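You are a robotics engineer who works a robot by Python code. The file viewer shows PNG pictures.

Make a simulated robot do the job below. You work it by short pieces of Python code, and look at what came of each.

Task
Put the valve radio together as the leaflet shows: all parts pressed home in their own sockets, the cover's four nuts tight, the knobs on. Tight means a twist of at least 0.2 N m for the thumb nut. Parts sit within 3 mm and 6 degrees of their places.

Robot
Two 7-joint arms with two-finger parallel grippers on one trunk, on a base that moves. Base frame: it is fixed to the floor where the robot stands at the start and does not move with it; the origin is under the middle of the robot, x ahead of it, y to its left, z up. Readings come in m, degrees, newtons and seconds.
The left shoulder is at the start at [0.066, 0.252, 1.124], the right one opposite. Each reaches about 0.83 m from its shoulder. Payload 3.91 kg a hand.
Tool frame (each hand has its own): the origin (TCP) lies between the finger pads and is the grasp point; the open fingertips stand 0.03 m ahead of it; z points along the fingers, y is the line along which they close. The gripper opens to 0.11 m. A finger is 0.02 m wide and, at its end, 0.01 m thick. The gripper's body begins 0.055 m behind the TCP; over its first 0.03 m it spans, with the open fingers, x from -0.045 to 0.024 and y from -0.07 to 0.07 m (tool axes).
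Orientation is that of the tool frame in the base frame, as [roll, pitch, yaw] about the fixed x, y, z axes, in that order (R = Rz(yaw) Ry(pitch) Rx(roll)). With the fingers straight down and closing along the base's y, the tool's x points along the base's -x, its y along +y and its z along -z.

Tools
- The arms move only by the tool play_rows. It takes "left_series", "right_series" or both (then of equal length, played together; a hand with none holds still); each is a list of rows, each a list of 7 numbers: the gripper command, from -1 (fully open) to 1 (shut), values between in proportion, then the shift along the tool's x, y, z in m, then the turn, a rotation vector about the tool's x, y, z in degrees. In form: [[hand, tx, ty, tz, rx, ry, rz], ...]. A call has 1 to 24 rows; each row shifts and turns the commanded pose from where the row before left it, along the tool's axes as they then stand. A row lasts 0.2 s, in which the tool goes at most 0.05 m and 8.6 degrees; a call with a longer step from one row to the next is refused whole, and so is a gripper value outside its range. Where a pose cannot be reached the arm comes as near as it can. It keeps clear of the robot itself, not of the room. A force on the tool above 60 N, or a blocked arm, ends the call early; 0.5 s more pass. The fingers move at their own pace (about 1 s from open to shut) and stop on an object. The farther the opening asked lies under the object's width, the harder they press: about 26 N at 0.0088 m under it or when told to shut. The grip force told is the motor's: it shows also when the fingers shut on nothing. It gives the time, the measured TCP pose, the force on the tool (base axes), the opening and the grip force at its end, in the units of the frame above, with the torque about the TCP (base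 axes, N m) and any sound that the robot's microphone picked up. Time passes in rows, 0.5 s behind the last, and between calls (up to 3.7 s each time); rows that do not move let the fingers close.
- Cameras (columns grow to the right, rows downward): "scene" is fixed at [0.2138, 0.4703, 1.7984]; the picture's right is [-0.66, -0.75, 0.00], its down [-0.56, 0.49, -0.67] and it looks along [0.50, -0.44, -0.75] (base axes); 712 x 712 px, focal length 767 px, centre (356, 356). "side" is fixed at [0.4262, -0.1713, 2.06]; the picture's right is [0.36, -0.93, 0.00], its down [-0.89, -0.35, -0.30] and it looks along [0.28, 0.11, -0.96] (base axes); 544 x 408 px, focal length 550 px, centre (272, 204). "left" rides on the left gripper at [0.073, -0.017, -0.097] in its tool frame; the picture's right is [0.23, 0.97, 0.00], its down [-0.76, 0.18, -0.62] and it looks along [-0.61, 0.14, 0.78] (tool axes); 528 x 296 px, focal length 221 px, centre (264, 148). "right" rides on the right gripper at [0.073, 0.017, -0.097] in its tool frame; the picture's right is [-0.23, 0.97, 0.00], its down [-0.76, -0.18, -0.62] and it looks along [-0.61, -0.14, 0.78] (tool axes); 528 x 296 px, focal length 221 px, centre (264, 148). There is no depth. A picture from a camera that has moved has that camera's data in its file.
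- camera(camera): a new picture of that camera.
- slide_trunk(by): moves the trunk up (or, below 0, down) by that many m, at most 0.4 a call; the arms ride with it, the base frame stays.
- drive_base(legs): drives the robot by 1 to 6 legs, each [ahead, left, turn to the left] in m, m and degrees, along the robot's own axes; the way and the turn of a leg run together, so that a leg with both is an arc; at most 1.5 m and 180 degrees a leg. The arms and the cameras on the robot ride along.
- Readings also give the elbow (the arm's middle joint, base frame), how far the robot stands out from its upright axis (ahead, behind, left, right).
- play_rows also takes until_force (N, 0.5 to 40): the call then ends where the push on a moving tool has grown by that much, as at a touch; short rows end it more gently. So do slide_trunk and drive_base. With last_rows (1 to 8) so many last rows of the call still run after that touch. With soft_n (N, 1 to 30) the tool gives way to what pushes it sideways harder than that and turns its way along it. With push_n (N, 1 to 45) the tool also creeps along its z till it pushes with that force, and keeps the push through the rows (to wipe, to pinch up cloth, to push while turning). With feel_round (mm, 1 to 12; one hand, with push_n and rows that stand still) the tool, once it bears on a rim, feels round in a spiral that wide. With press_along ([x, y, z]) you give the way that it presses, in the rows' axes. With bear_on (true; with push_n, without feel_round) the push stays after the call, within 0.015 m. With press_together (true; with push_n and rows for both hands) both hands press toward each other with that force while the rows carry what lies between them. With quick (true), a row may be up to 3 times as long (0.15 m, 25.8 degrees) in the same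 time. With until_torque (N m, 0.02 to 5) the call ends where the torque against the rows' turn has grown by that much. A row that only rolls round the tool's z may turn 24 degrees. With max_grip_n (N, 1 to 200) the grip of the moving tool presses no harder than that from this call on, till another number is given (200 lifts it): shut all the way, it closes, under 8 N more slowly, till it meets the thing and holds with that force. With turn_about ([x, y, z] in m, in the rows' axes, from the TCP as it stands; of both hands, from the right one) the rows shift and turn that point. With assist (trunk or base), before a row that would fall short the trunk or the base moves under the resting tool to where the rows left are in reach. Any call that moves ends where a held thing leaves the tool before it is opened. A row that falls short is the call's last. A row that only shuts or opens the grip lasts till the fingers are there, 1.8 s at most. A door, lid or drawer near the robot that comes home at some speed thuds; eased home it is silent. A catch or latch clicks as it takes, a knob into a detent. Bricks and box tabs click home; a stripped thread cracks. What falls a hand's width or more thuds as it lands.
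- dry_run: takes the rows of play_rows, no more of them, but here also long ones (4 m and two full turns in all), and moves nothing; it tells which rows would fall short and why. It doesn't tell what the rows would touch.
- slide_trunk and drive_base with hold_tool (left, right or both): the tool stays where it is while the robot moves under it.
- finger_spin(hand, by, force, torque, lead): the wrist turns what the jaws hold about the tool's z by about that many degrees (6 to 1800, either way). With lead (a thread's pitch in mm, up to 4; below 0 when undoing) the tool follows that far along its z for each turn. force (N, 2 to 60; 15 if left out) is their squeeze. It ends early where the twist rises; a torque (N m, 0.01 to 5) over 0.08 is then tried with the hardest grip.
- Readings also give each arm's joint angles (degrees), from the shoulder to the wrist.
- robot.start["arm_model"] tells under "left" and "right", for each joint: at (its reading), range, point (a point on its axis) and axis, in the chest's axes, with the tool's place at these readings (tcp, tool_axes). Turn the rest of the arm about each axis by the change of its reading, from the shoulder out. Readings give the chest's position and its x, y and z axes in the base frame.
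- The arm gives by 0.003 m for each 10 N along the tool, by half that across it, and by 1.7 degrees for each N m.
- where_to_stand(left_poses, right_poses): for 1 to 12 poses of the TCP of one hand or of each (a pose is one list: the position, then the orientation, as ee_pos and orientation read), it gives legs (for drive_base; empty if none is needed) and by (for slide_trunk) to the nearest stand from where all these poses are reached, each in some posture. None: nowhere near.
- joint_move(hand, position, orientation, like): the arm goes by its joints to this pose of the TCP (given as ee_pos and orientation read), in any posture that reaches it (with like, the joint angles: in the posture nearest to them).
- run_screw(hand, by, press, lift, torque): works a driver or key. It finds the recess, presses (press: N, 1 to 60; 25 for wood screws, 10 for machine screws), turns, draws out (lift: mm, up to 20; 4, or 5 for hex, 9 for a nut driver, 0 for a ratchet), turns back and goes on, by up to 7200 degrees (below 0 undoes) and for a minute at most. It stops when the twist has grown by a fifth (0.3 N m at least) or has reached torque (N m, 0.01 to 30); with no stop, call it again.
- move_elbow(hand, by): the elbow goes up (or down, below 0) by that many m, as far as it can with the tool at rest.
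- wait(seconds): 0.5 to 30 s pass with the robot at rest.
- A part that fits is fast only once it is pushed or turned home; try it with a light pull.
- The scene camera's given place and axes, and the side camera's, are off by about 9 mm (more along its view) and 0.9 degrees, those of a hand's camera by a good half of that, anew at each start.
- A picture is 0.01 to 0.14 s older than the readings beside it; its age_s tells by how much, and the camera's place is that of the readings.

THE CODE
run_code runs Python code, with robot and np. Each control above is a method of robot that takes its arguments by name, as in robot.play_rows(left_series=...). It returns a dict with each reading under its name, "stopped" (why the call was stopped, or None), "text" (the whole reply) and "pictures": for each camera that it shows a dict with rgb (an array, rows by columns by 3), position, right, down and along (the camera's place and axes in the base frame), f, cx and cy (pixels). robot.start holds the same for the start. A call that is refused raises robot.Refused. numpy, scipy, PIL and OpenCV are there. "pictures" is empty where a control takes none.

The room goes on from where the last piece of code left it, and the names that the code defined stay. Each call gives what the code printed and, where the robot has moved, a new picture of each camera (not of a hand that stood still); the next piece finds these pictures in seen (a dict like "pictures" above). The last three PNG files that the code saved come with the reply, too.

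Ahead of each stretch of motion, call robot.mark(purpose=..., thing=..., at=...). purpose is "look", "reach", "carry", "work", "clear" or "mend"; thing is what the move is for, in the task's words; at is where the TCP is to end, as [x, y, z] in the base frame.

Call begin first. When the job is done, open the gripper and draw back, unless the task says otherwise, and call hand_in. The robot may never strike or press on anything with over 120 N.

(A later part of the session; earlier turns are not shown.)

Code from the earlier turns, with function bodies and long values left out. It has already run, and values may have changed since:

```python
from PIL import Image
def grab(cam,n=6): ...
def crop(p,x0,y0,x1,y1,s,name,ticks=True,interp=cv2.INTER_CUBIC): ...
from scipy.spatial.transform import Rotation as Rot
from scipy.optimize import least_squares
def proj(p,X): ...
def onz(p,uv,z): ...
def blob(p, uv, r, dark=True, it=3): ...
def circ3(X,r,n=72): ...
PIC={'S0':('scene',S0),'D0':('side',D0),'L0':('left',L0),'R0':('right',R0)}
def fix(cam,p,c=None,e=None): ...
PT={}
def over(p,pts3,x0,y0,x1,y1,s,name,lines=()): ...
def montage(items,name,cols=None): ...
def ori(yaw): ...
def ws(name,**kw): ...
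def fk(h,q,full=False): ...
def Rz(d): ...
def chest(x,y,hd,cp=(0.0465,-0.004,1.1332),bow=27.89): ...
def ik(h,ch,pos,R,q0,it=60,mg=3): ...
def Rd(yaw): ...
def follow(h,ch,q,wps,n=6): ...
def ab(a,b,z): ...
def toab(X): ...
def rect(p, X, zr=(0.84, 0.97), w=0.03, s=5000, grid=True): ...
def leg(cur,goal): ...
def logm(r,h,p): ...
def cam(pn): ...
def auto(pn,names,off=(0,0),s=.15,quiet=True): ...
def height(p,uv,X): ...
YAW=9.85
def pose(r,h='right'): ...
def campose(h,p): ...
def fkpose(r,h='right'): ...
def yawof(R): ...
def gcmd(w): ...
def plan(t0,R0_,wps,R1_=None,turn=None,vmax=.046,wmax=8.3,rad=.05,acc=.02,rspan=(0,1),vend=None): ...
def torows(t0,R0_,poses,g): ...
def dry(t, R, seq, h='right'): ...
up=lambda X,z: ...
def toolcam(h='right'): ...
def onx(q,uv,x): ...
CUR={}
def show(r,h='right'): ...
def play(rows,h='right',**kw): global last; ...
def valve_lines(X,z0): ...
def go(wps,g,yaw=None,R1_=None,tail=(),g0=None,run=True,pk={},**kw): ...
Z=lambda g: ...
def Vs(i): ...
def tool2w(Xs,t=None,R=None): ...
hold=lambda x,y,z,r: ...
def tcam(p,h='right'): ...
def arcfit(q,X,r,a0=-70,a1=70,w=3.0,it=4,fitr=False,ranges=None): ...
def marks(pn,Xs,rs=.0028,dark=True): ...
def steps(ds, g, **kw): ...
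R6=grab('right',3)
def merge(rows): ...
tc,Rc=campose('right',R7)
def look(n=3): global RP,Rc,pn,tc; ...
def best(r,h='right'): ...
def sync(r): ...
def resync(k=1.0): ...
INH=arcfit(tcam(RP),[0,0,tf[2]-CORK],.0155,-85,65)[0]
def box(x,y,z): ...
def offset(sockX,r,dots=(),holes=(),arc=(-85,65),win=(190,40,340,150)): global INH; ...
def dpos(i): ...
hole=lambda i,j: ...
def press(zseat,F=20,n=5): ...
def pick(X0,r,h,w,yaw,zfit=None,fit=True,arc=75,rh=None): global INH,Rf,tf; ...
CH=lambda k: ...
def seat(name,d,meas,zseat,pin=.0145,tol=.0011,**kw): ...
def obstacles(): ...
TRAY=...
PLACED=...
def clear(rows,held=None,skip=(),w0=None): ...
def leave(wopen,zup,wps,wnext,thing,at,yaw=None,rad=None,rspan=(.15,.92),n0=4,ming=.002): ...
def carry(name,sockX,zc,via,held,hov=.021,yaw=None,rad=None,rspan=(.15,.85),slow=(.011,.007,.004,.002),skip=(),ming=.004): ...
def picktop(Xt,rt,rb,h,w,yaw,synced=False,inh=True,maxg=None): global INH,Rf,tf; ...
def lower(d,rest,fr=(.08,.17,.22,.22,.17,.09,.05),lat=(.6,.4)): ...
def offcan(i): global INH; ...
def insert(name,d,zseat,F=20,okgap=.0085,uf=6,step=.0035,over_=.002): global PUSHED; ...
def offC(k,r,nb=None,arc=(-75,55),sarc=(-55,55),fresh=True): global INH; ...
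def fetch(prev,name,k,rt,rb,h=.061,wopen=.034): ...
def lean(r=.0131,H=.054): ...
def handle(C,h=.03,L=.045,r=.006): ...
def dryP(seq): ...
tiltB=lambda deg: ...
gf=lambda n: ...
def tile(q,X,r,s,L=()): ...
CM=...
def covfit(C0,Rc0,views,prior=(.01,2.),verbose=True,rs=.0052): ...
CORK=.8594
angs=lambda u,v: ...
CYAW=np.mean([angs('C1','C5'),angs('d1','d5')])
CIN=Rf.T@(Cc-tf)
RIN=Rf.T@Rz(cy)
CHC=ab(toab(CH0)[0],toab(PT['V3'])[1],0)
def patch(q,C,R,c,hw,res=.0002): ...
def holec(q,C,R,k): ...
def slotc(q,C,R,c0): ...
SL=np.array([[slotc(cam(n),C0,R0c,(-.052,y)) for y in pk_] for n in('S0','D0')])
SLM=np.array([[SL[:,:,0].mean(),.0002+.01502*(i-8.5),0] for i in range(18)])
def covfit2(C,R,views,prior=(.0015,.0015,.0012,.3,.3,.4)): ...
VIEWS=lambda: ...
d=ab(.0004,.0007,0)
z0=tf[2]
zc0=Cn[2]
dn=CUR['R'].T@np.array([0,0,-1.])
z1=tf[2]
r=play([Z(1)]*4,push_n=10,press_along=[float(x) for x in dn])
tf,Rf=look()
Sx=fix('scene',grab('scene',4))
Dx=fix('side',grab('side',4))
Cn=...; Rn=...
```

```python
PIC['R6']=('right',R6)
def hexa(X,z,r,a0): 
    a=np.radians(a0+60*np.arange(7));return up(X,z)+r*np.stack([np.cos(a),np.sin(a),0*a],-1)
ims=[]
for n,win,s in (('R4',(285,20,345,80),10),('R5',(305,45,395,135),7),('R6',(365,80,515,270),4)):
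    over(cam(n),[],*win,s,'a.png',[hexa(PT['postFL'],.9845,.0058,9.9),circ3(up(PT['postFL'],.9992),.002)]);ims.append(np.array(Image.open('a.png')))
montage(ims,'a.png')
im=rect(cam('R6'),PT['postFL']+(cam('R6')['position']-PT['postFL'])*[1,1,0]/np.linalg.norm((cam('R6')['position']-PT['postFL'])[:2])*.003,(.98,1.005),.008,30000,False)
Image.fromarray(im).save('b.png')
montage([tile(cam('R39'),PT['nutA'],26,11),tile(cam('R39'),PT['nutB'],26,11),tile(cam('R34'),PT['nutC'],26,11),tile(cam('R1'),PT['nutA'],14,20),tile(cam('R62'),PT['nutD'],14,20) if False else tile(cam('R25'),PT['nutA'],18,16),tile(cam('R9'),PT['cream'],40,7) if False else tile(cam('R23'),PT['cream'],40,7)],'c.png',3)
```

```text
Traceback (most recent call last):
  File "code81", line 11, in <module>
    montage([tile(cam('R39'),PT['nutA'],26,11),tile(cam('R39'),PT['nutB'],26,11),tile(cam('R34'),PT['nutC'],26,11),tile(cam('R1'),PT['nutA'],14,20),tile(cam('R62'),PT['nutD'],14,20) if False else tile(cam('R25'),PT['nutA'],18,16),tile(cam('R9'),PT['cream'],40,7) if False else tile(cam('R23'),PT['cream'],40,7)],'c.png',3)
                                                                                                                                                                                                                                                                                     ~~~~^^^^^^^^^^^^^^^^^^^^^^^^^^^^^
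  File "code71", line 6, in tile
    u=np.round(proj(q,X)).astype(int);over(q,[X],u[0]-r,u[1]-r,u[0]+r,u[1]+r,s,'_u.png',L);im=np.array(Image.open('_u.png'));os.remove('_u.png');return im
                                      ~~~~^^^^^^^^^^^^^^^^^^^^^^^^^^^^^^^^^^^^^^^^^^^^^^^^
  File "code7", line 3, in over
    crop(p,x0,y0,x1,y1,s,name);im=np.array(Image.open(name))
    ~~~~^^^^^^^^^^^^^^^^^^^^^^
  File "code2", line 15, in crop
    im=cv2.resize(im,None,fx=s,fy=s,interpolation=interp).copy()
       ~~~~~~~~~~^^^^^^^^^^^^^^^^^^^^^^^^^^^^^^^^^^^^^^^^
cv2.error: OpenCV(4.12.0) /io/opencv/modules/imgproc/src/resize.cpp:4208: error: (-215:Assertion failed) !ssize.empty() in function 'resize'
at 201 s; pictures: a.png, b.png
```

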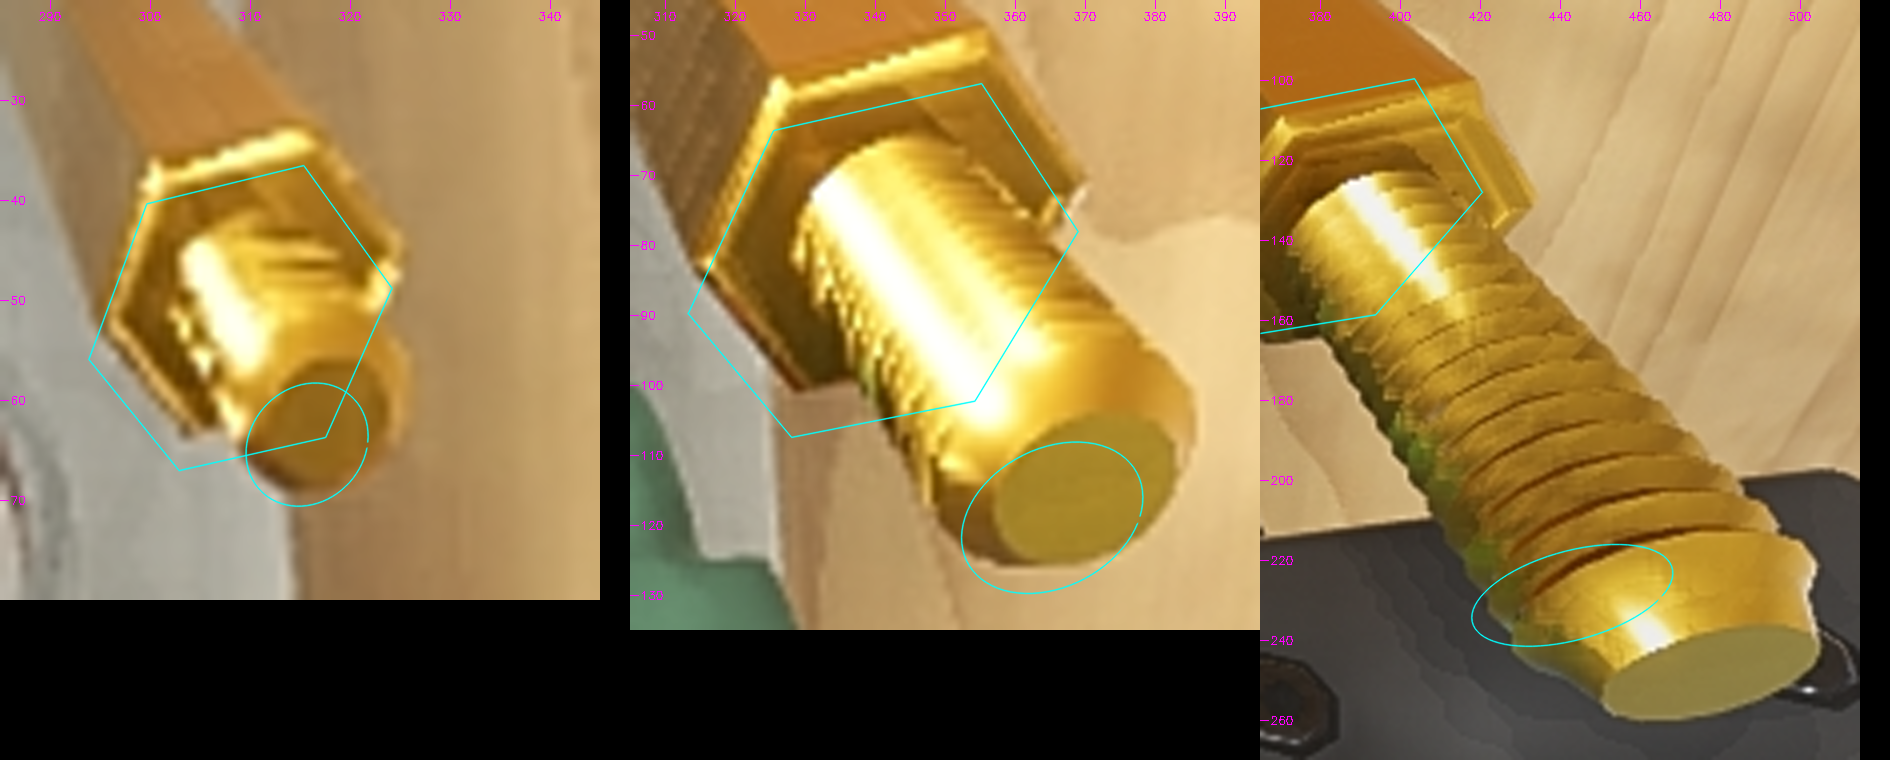

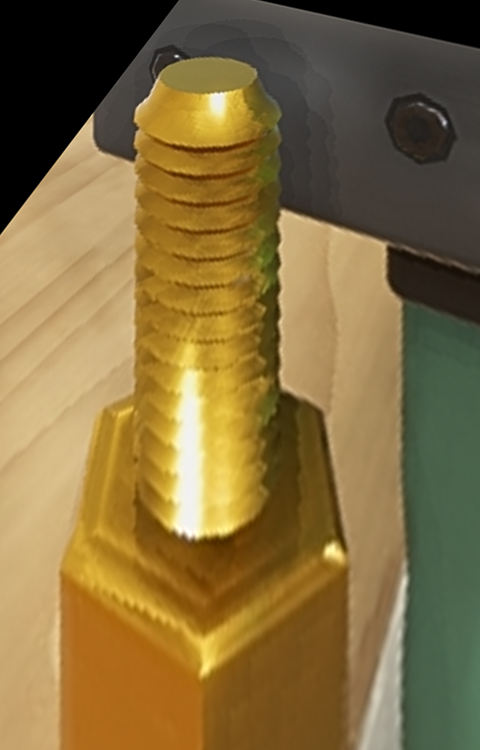

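```python
def tiles(k,n,r,s,names=None):
    out=[];c=[]
    for nm,(cm_,p) in PIC.items():
        if cm_!='right': continue
        q=cam(nm);v=PT[k]-q['position'];dz=v@q['along'];u=proj(q,PT[k])
        if dz>.03 and r<u[0]<528-r and r<u[1]<215 and not(200<u[0]<330 and u[1]>95): c.append((np.linalg.norm(v),nm,np.degrees(np.arctan2(np.hypot(*v[:2]),-v[2]))))
    c.sort();print(k,[(a[1],round(a[0],3),round(a[2])) for a in c[:n]])
    return [tile(cam(a[1]),PT[k],r,s,[circ3(up(PT[k],CORK),.0135)[::1]] if k[0]=='n' else []) for a in c[:n]]
montage(tiles('nutB',3,30,8)+tiles('nutC',3,30,8)+tiles('nutA',2,30,8),'a.png',4)
montage(tiles('cream',2,40,6)+tiles('blackA',2,40,6),'b.png',4)
```

```text
nutB [('R39', np.float64(0.174), 40), ('R58', np.float64(0.197), 50), ('R43', np.float64(0.243), 58)]
nutC [('R58', np.float64(0.2), 51), ('R3', np.float64(0.207), 56), ('R57', np.float64(0.244), 40)]
nutA [('R57', np.float64(0.289), 50), ('R27', np.float64(0.298), 57)]
cream [('R24', np.float64(0.165), 34), ('R43', np.float64(0.201), 51)]
blackA [('R58', np.float64(0.215), 55), ('R53', np.float64(0.233), 59)]
at 201 s; pictures: a.png, b.png
```

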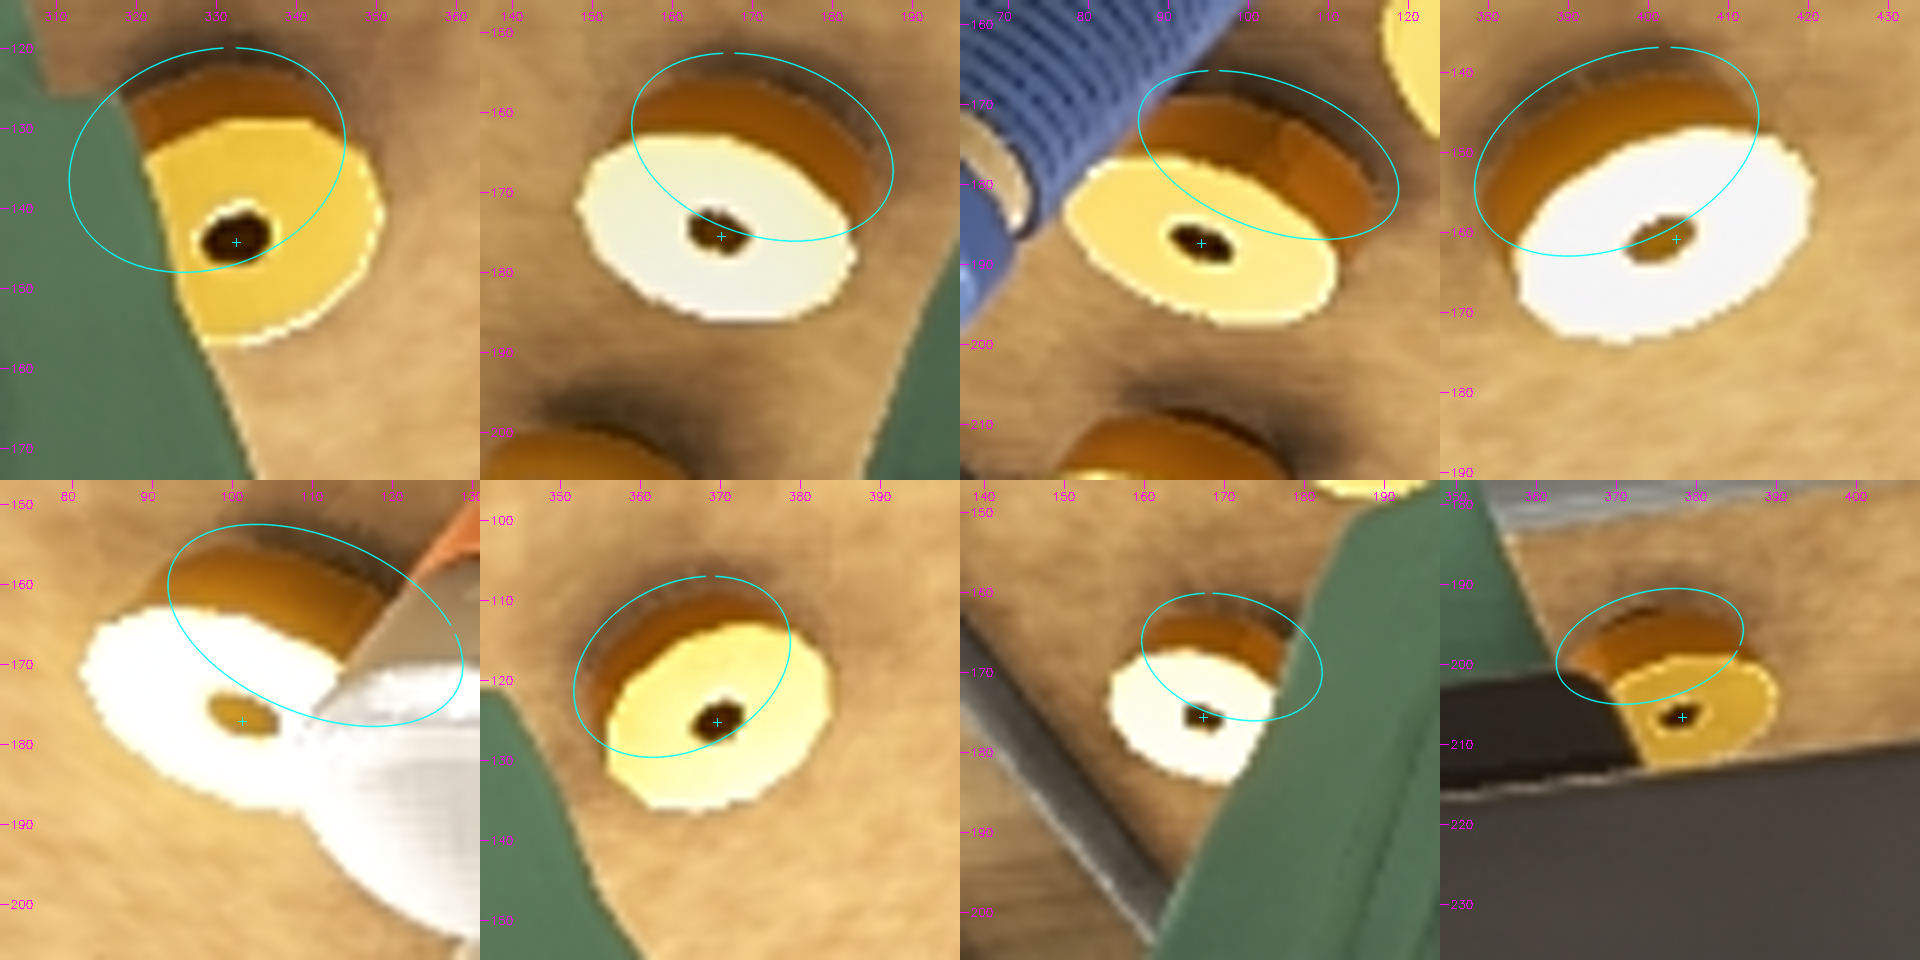

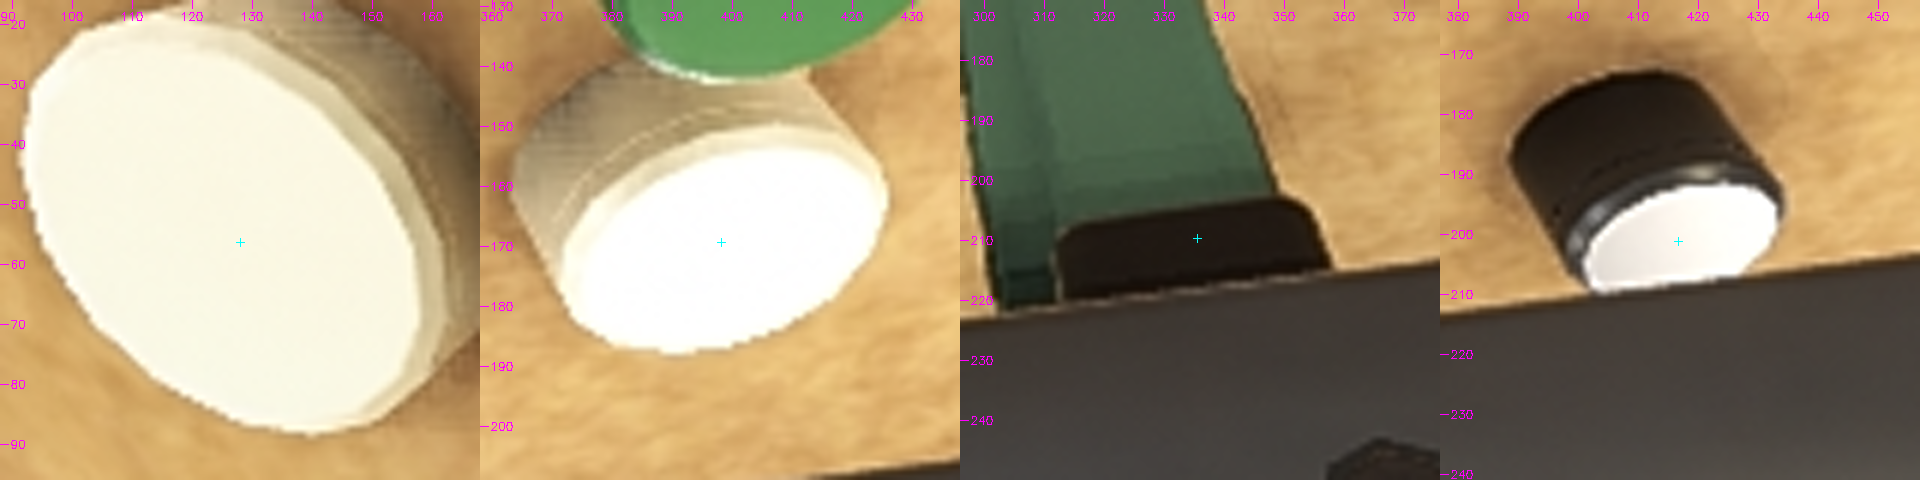

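```python
import inspect
from PIL import Image
S=grab('scene',4);D=grab('side',4);PIC['Sn']=('scene',S);PIC['Dn']=('side',D)
Image.fromarray(np.clip(S['rgb'],0,255).astype('uint8')).resize((1424,1424),Image.LANCZOS).save('a.png')
Image.fromarray(np.clip(D['rgb'],0,255).astype('uint8')).resize((1632,1224),Image.LANCZOS).save('b.png')
tf,Rf=look();print(toab(tf))
Image.fromarray(np.clip(RP['rgb'],0,255).astype('uint8')).resize((1584,888),Image.LANCZOS).save('c.png')
print({k:np.round(toab(PT[k]),4) for k in PT})
```

```text
[0.5902 0.0407 1.0359]
{'C1': array([0.5755, 0.1041, 0.8786]), 'C2': array([0.5757, 0.0571, 0.8786]), 'C3': array([0.5757, 0.0071, 0.8786]), 'C4': array([ 0.5758, -0.0398,  0.8786]), 'C5': array([ 0.5759, -0.0867,  0.8786]), 'V3': array([0.6394, 0.0421, 0.8786]), 'V4': array([ 0.6395, -0.0138,  0.8786]), 'V5': array([ 0.6397, -0.0697,  0.8786]), 'ambdot': array([ 0.8736, -0.5828,  0.8702]), 'blackA': array([ 0.7144, -0.4168,  0.8775]), 'blackB': array([ 1.0062, -0.2429,  0.8775]), 'blue': array([ 0.8246, -0.3106,  0.9136]), 'can1': array([ 0.6971, -0.3294,  0.9447]), 'can2': array([ 0.7702, -0.3581,  0.9447]), 'capA': array([ 0.824 , -0.2429,  0.9179]), 'capB': array([ 0.8245, -0.4468,  0.9179]), 'clrdot': array([ 0.8726, -0.5142,  0.871 ]), 'cornerFL': array([0.6835, 0.2103, 0.8787]), 'cornerNL': array([0.4951, 0.2093, 0.8787]), 'cornerNR': array([ 0.4933, -0.1306,  0.8787]), 'cream': array([ 0.7512, -0.5357,  0.8761]), 'd1': array([0.6139, 0.1541, 0.8786]), 'd2': array([0.6137, 0.0979, 0.8786]), 'd3': array([0.6139, 0.0421, 0.8786]), 'd4': array([ 0.614 , -0.0138,  0.8786]), 'd5': array([ 0.6142, -0.0698,  0.8786]), 'green': array([ 0.8245, -0.5144,  0.9136]), 'greydot': array([ 0.8729, -0.3788,  0.8702]), 'hFL': array([ 1.1123, -0.2919,  0.8716]), 'hFR':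 array([ 1.112 , -0.6017,  0.8716]), 'hNL': array([ 0.9523, -0.2913,  0.8716]), 'hNR': array([ 0.952 , -0.6017,  0.8716]), 'hk1': array([ 1.1044, -0.3766,  0.8716]), 'hk2': array([ 1.1041, -0.4468,  0.8716]), 'hk3': array([ 1.1043, -0.5169,  0.8716]), 'nutA': array([ 0.7364, -0.2404,  0.8722]), 'nutB': array([ 0.7827, -0.2857,  0.8722]), 'nutC': array([ 0.7569, -0.4704,  0.8722]), 'nutD': array([ 0.926 , -0.2418,  0.8722]), 'postFL': array([0.6669, 0.1966, 0.9981]), 'postFR': array([ 0.6683, -0.1128,  0.9981]), 'postNL': array([0.5078, 0.1965, 0.998 ]), 'postNR': array([ 0.508 , -0.1129,  0.998 ]), 'pot1': array([0.5159, 0.1124, 0.8888]), 'pot2': array([0.5158, 0.0421, 0.8888]), 'pot3': array([ 0.5163, -0.0278,  0.8888]), 'reddot': array([ 0.8736, -0.447 ,  0.8702]), 'ring1': array([0.639 , 0.1542, 0.8828]), 'ring2': array([0.6394, 0.098 , 0.8828]), 'sh1': array([0.5156, 0.1116, 1.0028]), 'sh2': array([0.5157, 0.042 , 1.0029]), 'sh3': array([ 0.5155, -0.0276,  1.0028]), 'yellow': array([ 0.8244, -0.3789,  0.9136])}
at 201 s; pictures: a.png, b.png, c.png
```

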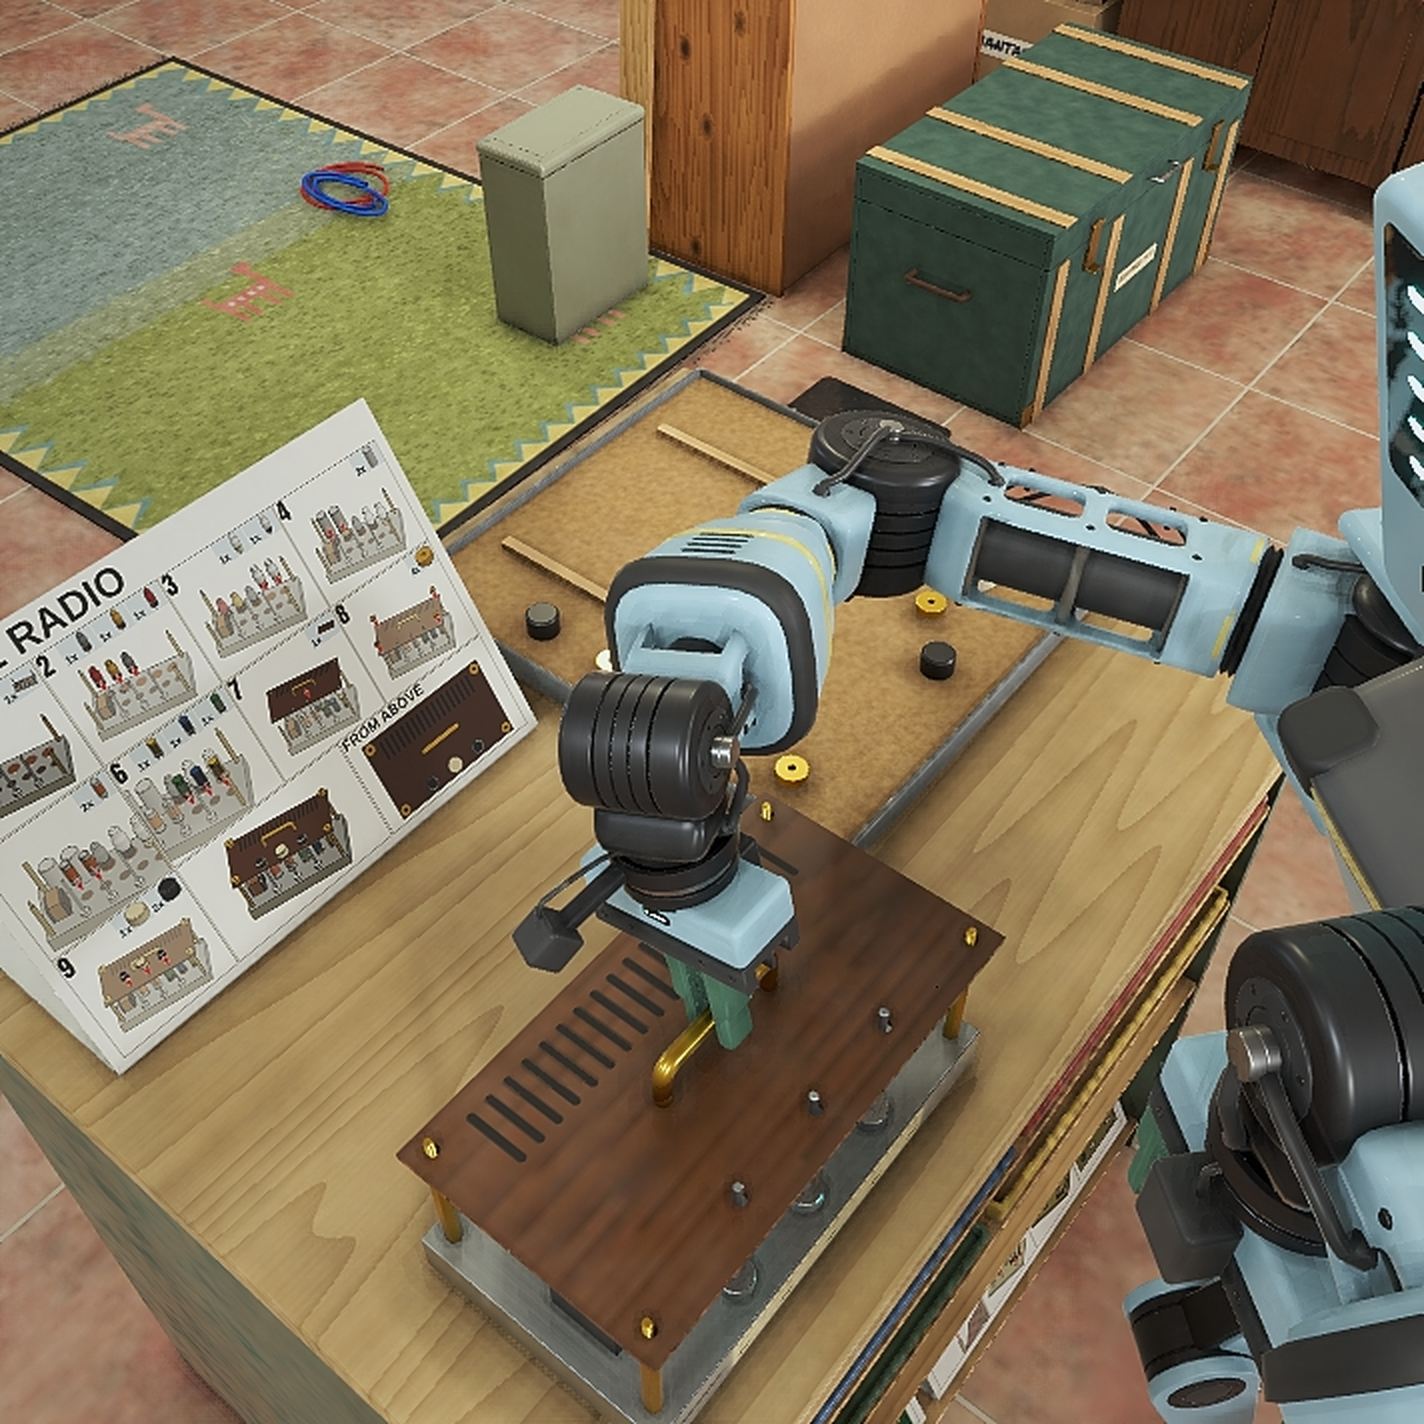

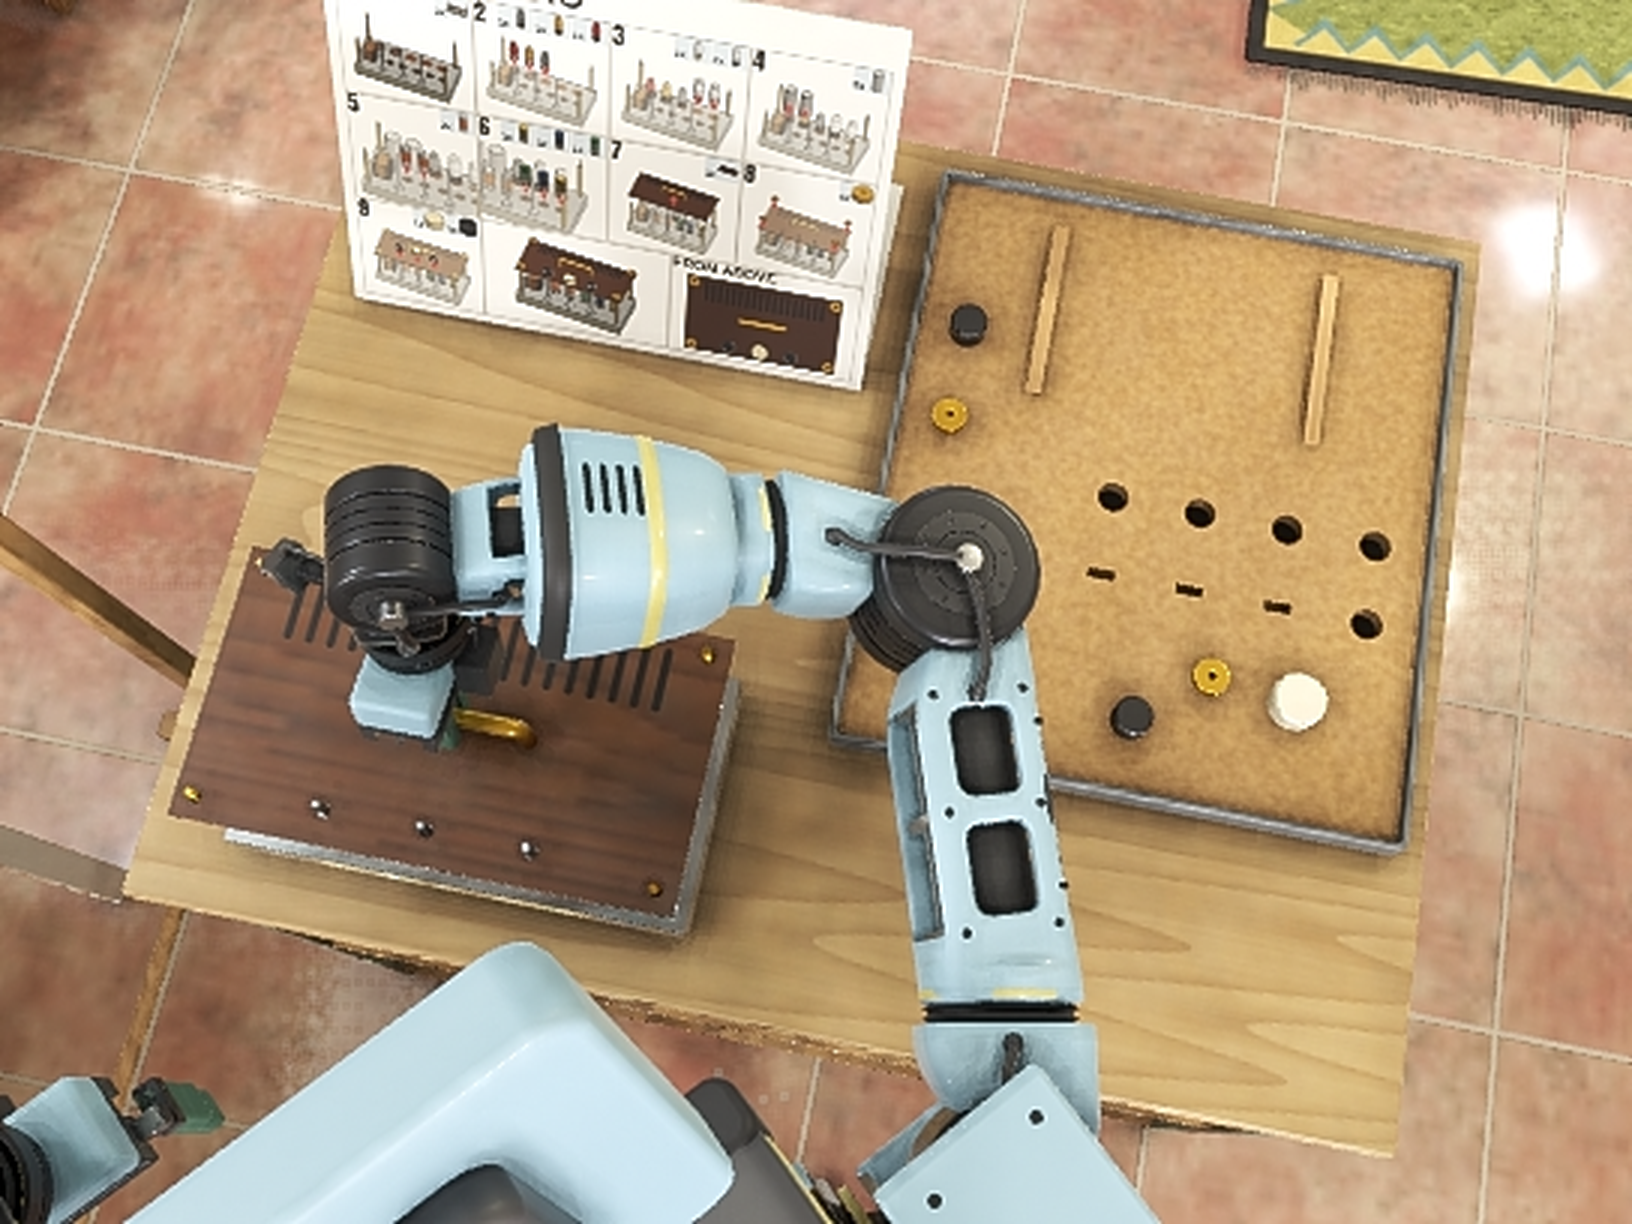

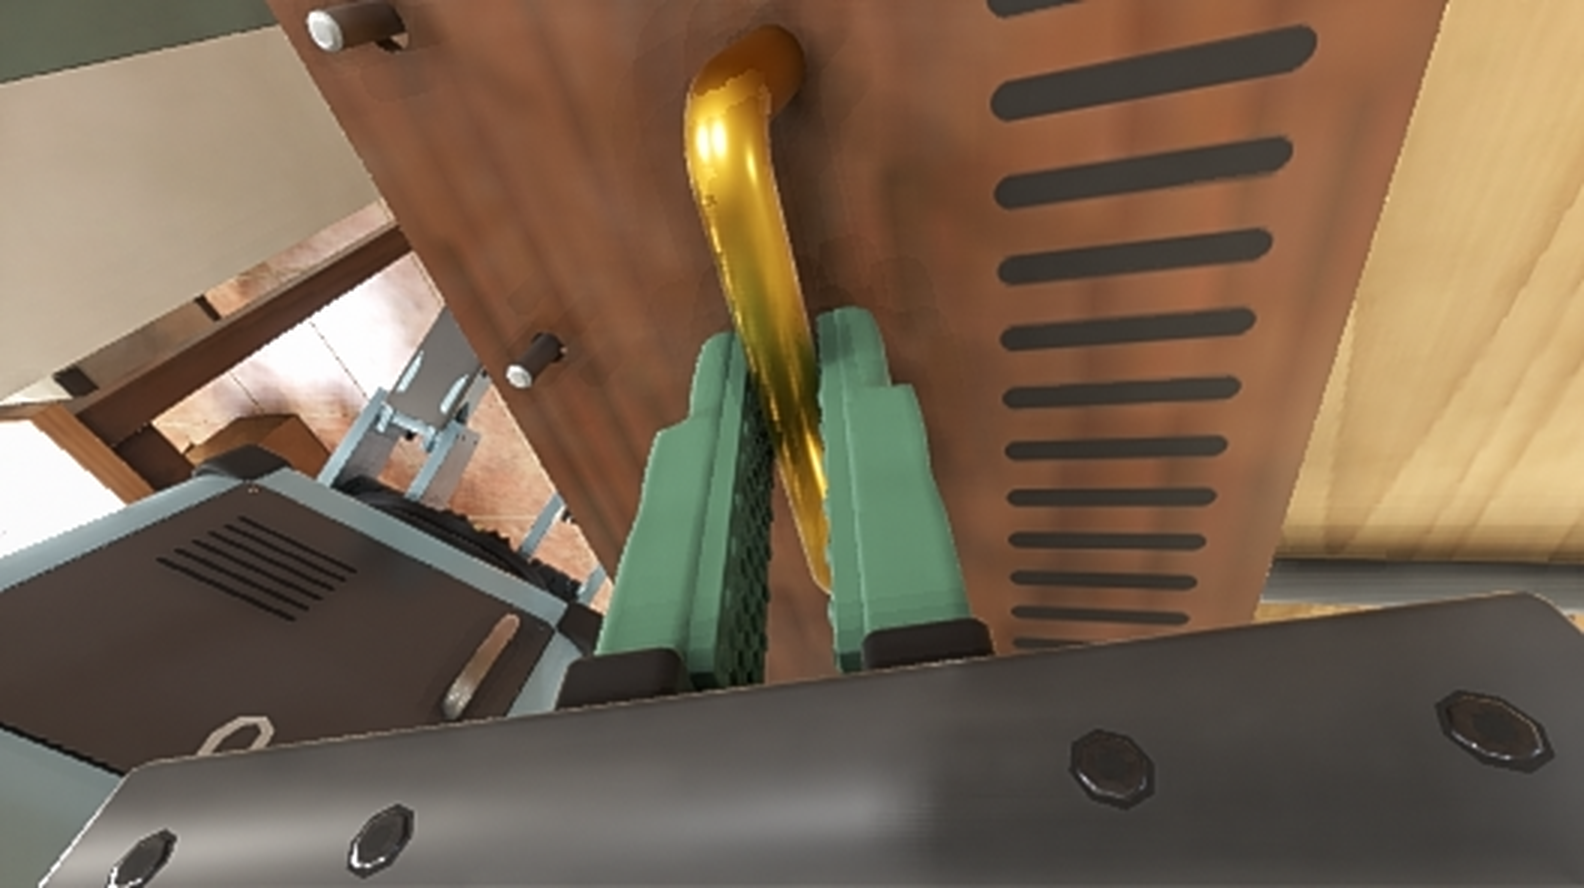

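```python
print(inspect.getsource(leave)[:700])
for i,b in enumerate(np.linspace(-.045,.045,7)): PLACED['hdl%d'%i]=(ab(.586,.0415+b,0),.009,1.027)
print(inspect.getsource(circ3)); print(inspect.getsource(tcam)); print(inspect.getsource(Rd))
print(list(PIC.keys())[-30:])
crop(S,170,260,280,420,8,'a.png',False);crop(S,20,425,190,530,8,'b.png',False)
```

```text
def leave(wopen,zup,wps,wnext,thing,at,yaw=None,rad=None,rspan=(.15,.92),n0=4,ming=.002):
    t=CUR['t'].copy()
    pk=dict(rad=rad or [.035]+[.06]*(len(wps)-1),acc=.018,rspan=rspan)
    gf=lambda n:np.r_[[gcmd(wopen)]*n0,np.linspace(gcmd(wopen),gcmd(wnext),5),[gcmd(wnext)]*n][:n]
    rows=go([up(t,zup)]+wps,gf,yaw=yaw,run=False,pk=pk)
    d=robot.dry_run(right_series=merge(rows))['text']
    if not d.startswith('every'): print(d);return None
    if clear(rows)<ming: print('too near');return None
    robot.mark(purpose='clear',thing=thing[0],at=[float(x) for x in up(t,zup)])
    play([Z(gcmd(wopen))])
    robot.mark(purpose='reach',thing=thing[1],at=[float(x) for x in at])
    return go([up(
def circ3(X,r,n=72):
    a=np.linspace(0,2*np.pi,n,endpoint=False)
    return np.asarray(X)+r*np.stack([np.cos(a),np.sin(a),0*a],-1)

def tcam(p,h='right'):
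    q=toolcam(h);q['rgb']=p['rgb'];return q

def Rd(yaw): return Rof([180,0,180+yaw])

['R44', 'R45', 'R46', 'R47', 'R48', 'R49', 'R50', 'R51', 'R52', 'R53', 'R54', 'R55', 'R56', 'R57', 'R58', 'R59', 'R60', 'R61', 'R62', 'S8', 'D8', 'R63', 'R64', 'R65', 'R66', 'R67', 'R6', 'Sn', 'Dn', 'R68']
at 201 s; pictures: a.png, b.png
```

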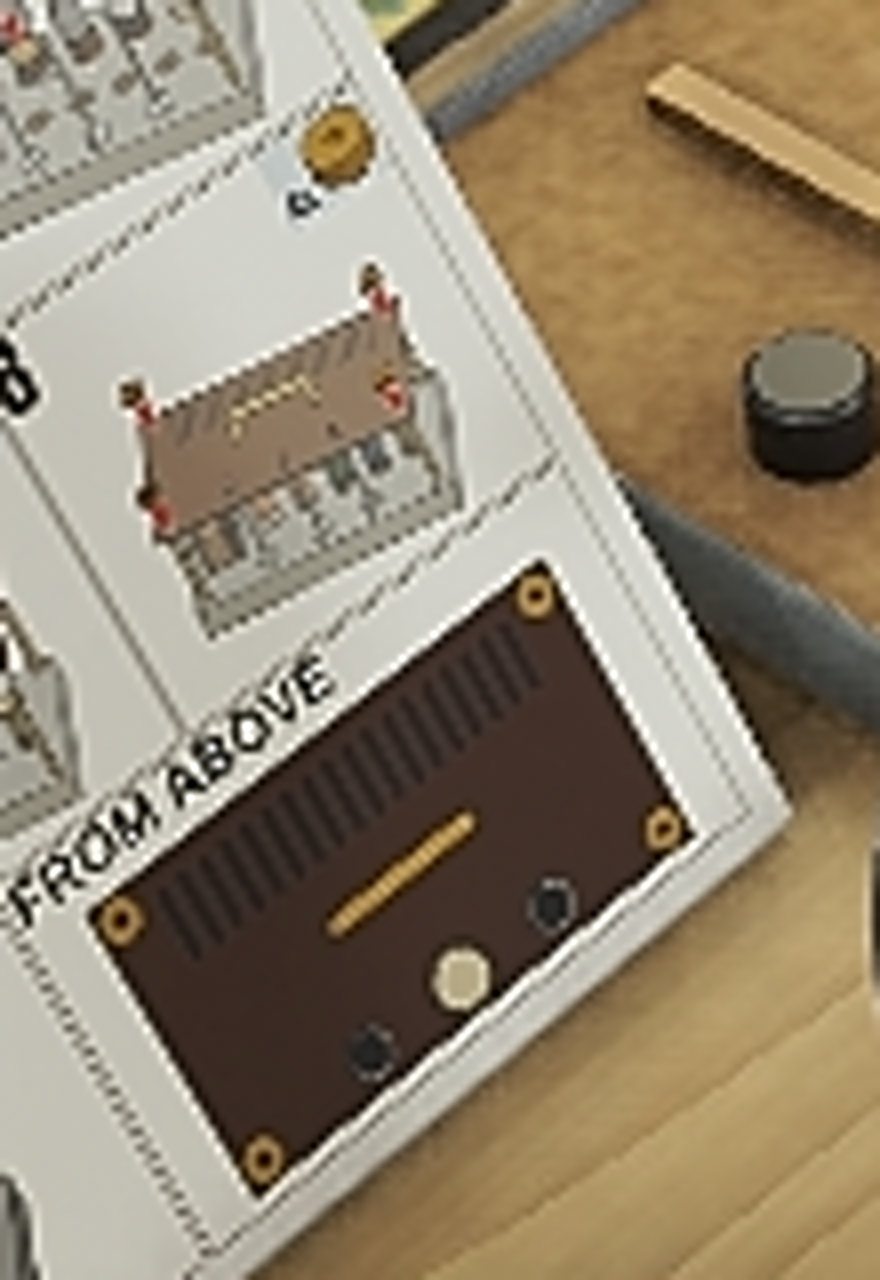

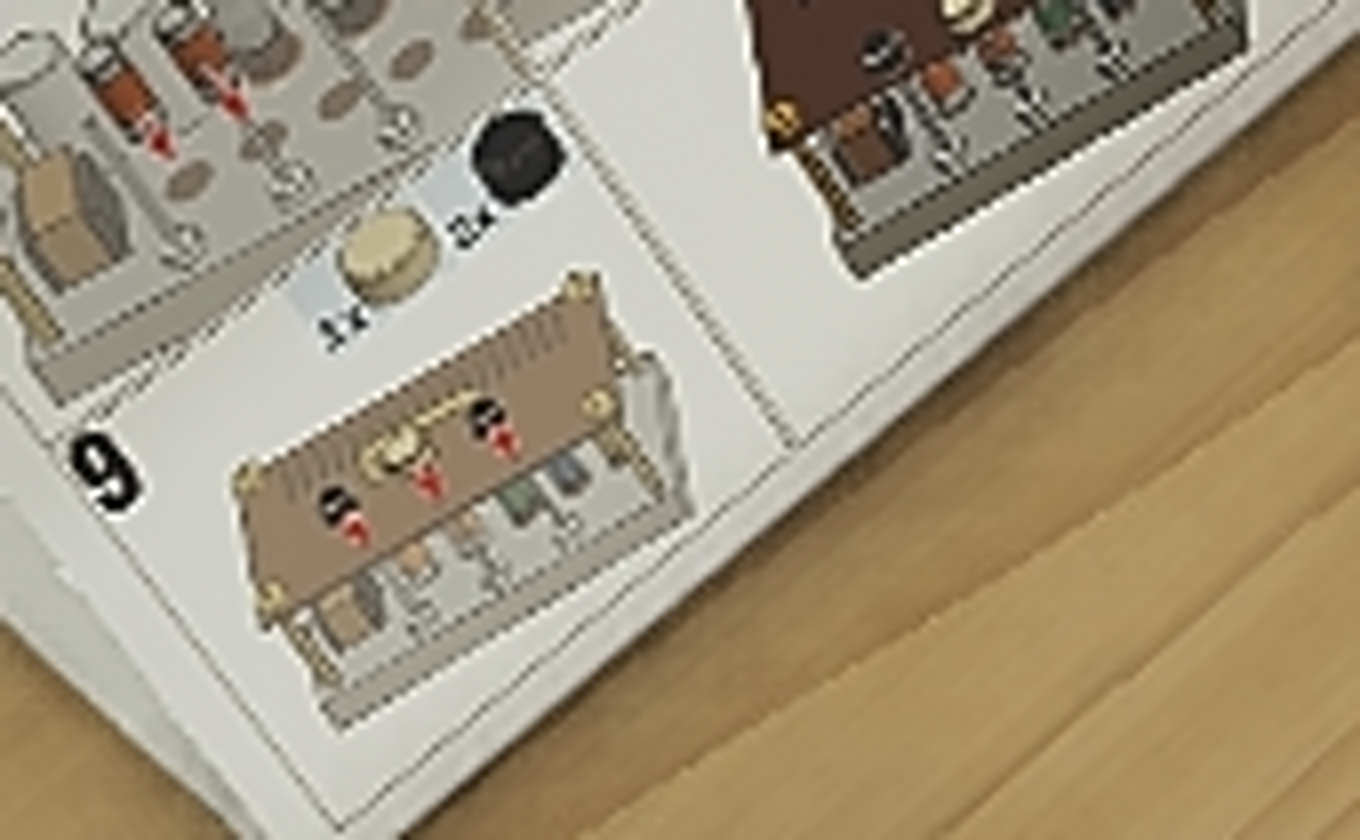

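```python
for i,a in enumerate(np.linspace(.511,.661,6)):
    for j,b in enumerate((-.1085,-.08)): PLACED['cov%d%d'%(i,j)]=(ab(a,b,0),.02,.9895)
Y1=YAW-90
tf,Rf=look();CUR['t']=tf-[0,0,.004]
HN=.033
X=PT['nutA']
r=leave(.036,1.078,[up(X,1.07),up(X,CORK+HN+.035)],.046,('cover','thumb nut'),up(X,CORK+HN),yaw=Y1,rad=[.03,.09],ming=-.02)
tf=resync(.5)
q=cam(pn);over(q,[X],170,10,370,200,6,'a.png',[circ3(X,.0135)])
```

```text
gaps mm [(('hdl3', 'f-1'), 7), (('hdl2', 'f-1'), 8), (('hdl3', 'f1'), 8), (('hdl4', 'f-1'), 8)]
t 202.1 stop: None | ab [0.5905 0.0408 1.036 ] yaw -79.9 tilt [12.78  0.21] F [0.6, -0.2, -0.3] M [-0.01, -0.03, -0.03] w 0.0364 gf 0.0
   q [119.8, 37.4, -79.0, 95.6, -74.3, 98.1, 19.6] elb [0.728, -0.1336, 1.1537] chest [0.2039, -0.1655, 1.1428]
   >> right joints allow a turn about the tool's z of: [160.0, -190.0]
t 205.0 stop: None | ab [ 0.7362 -0.2419  0.9257] yaw -80.0 tilt [-0.11 -0.03] F [0.0, -0.1, 0.8] M [0.02, 0.0, -0.03] w 0.0464 gf 0.0
   q [107.5, 88.5, -83.0, 119.0, -91.6, 87.7, -10.6] elb [0.7342, -0.4154, 1.1287] chest [0.2041, -0.1653, 1.1404]
   >> right joints allow a turn about the tool's z of: [180.0, -160.0]
   rows 12 err mm [-0.2 -1.5 -1.7]
at 205 s; pictures: scene, right, side, a.png
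```

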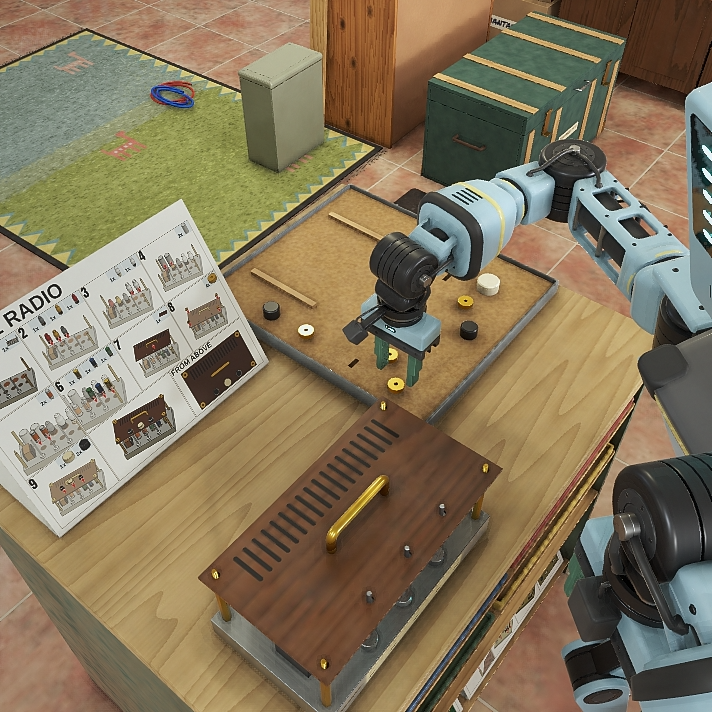

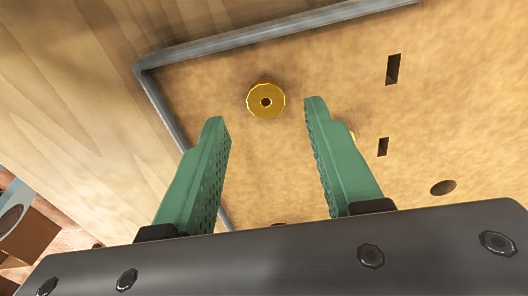

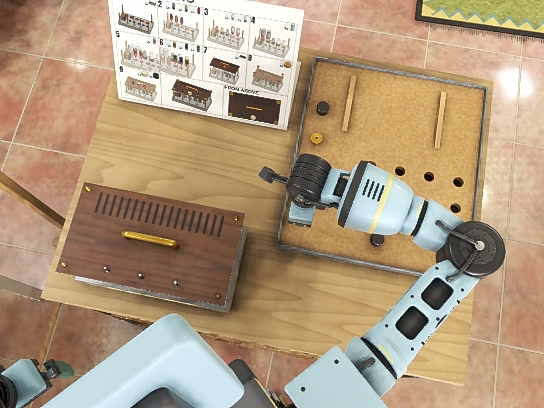

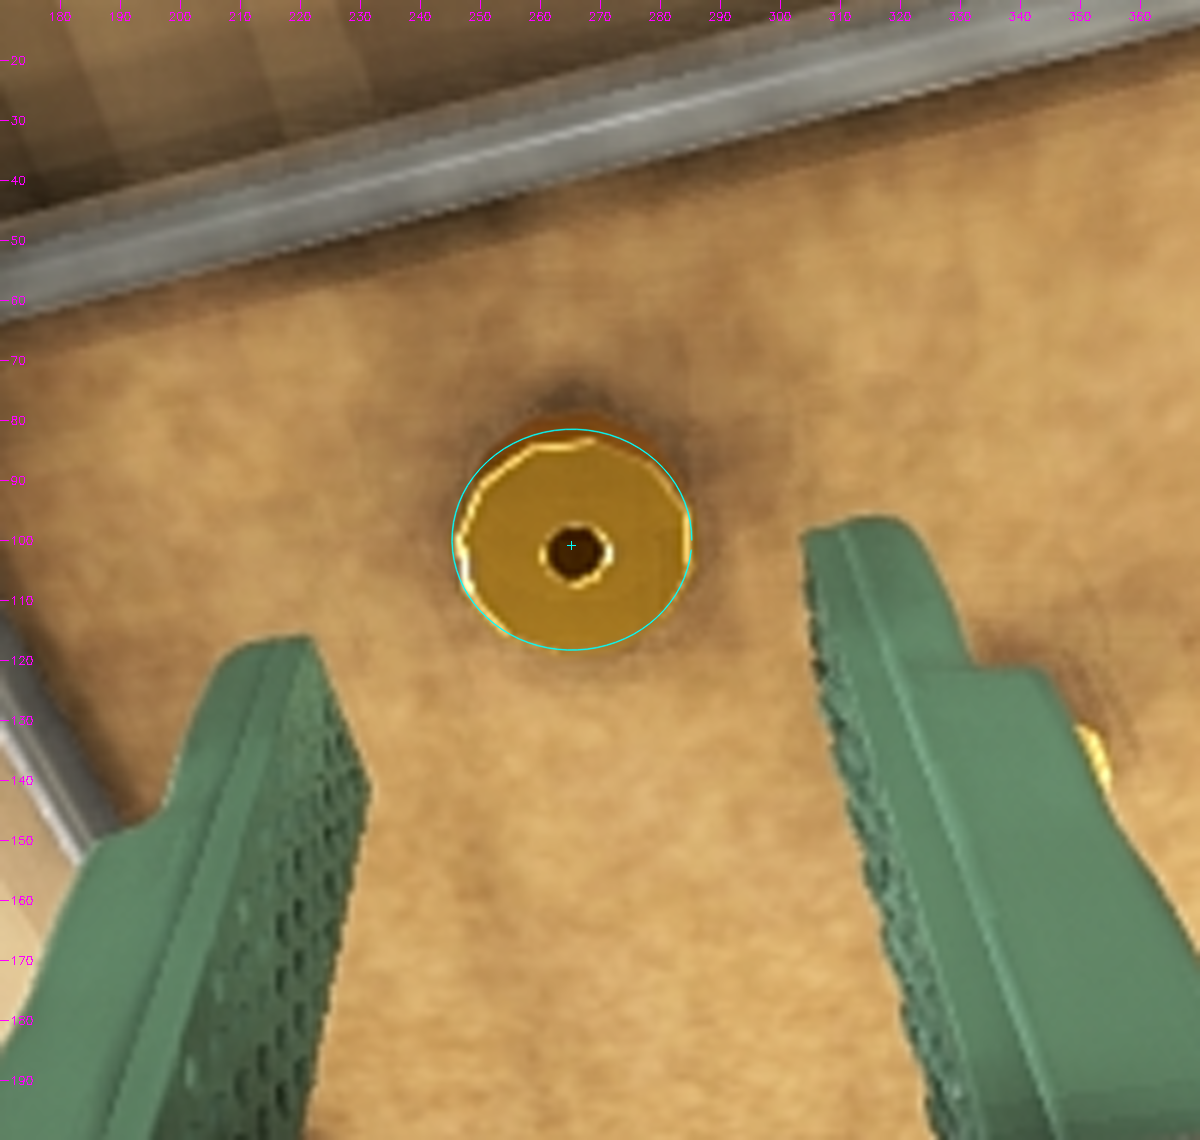

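```python
NH=.8722-CORK
def holein(z):
    q=tcam(RP);X=np.array([0,0,z]);px=q['f']/((X-q['position'])@q['along'])
    uv=blob(q,proj(q,X),.0045*px,True,5);uv=blob(q,uv,.0034*px,True,3);return onz(q,uv,z)
def picknut(k,yaw,w=.046):
    global INH,TOPN
    X0=PT[k];q=cam(pn);px=q['f']/((X0-q['position'])@q['along'])
    uv=blob(q,proj(q,X0),.005*px,True,5);uv=blob(q,uv,.0034*px,True,3);X=onz(q,uv,X0[2]);dev=X-X0
    X=X+(tf-tc)*[1,1,0];print('nut at',toab(X),'dev',toab(dev)*1e3)
    if np.linalg.norm(dev)>.004: print('doubt');return False
    go([up(X,CUR['t'][2]-.6*(CUR['t'][2]-CORK-HN)),up(X,CORK+HN)],gcmd(w),R1_=Rd(yaw),tail=[Z(1)],pk=dict(vmax=.03,acc=.012,rad=.02))
    t,_=look();TOPN=holein(t[2]-.8722);INH=TOPN+[0,0,NH];print('in hand',INH*1e3)
    q=tcam(RP);over(q,[TOPN],200,60,330,190,8,'c.png',[circ3(TOPN,.013),circ3(INH,.007)])
    TRAY.pop(k,None);return True
picknut('nutA',Y1)
```

```text
nut at [ 0.7367 -0.2412  0.8722] dev [ 0.1649 -0.979   0.    ]
t 206.7 stop: None | ab [ 0.7365 -0.2422  0.8933] yaw -80.1 tilt [-0.08 -0.06] F [-0.4, 0.8, -0.3] M [0.01, 0.01, -0.02] w 0.0248 gf 25.7
   q [106.0, 88.4, -85.5, 118.9, -93.9, 83.7, -10.5] elb [0.7343, -0.4179, 1.1188] chest [0.2064, -0.1642, 1.1343]
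   >> right joints allow a turn about the tool's z of: [180.0, -160.0]
   rows 4 err mm [-0.2 -1.   0.9]
in hand [ 0.306  -0.1488 33.9521]
at 207 s; pictures: scene, right, side, c.png
```

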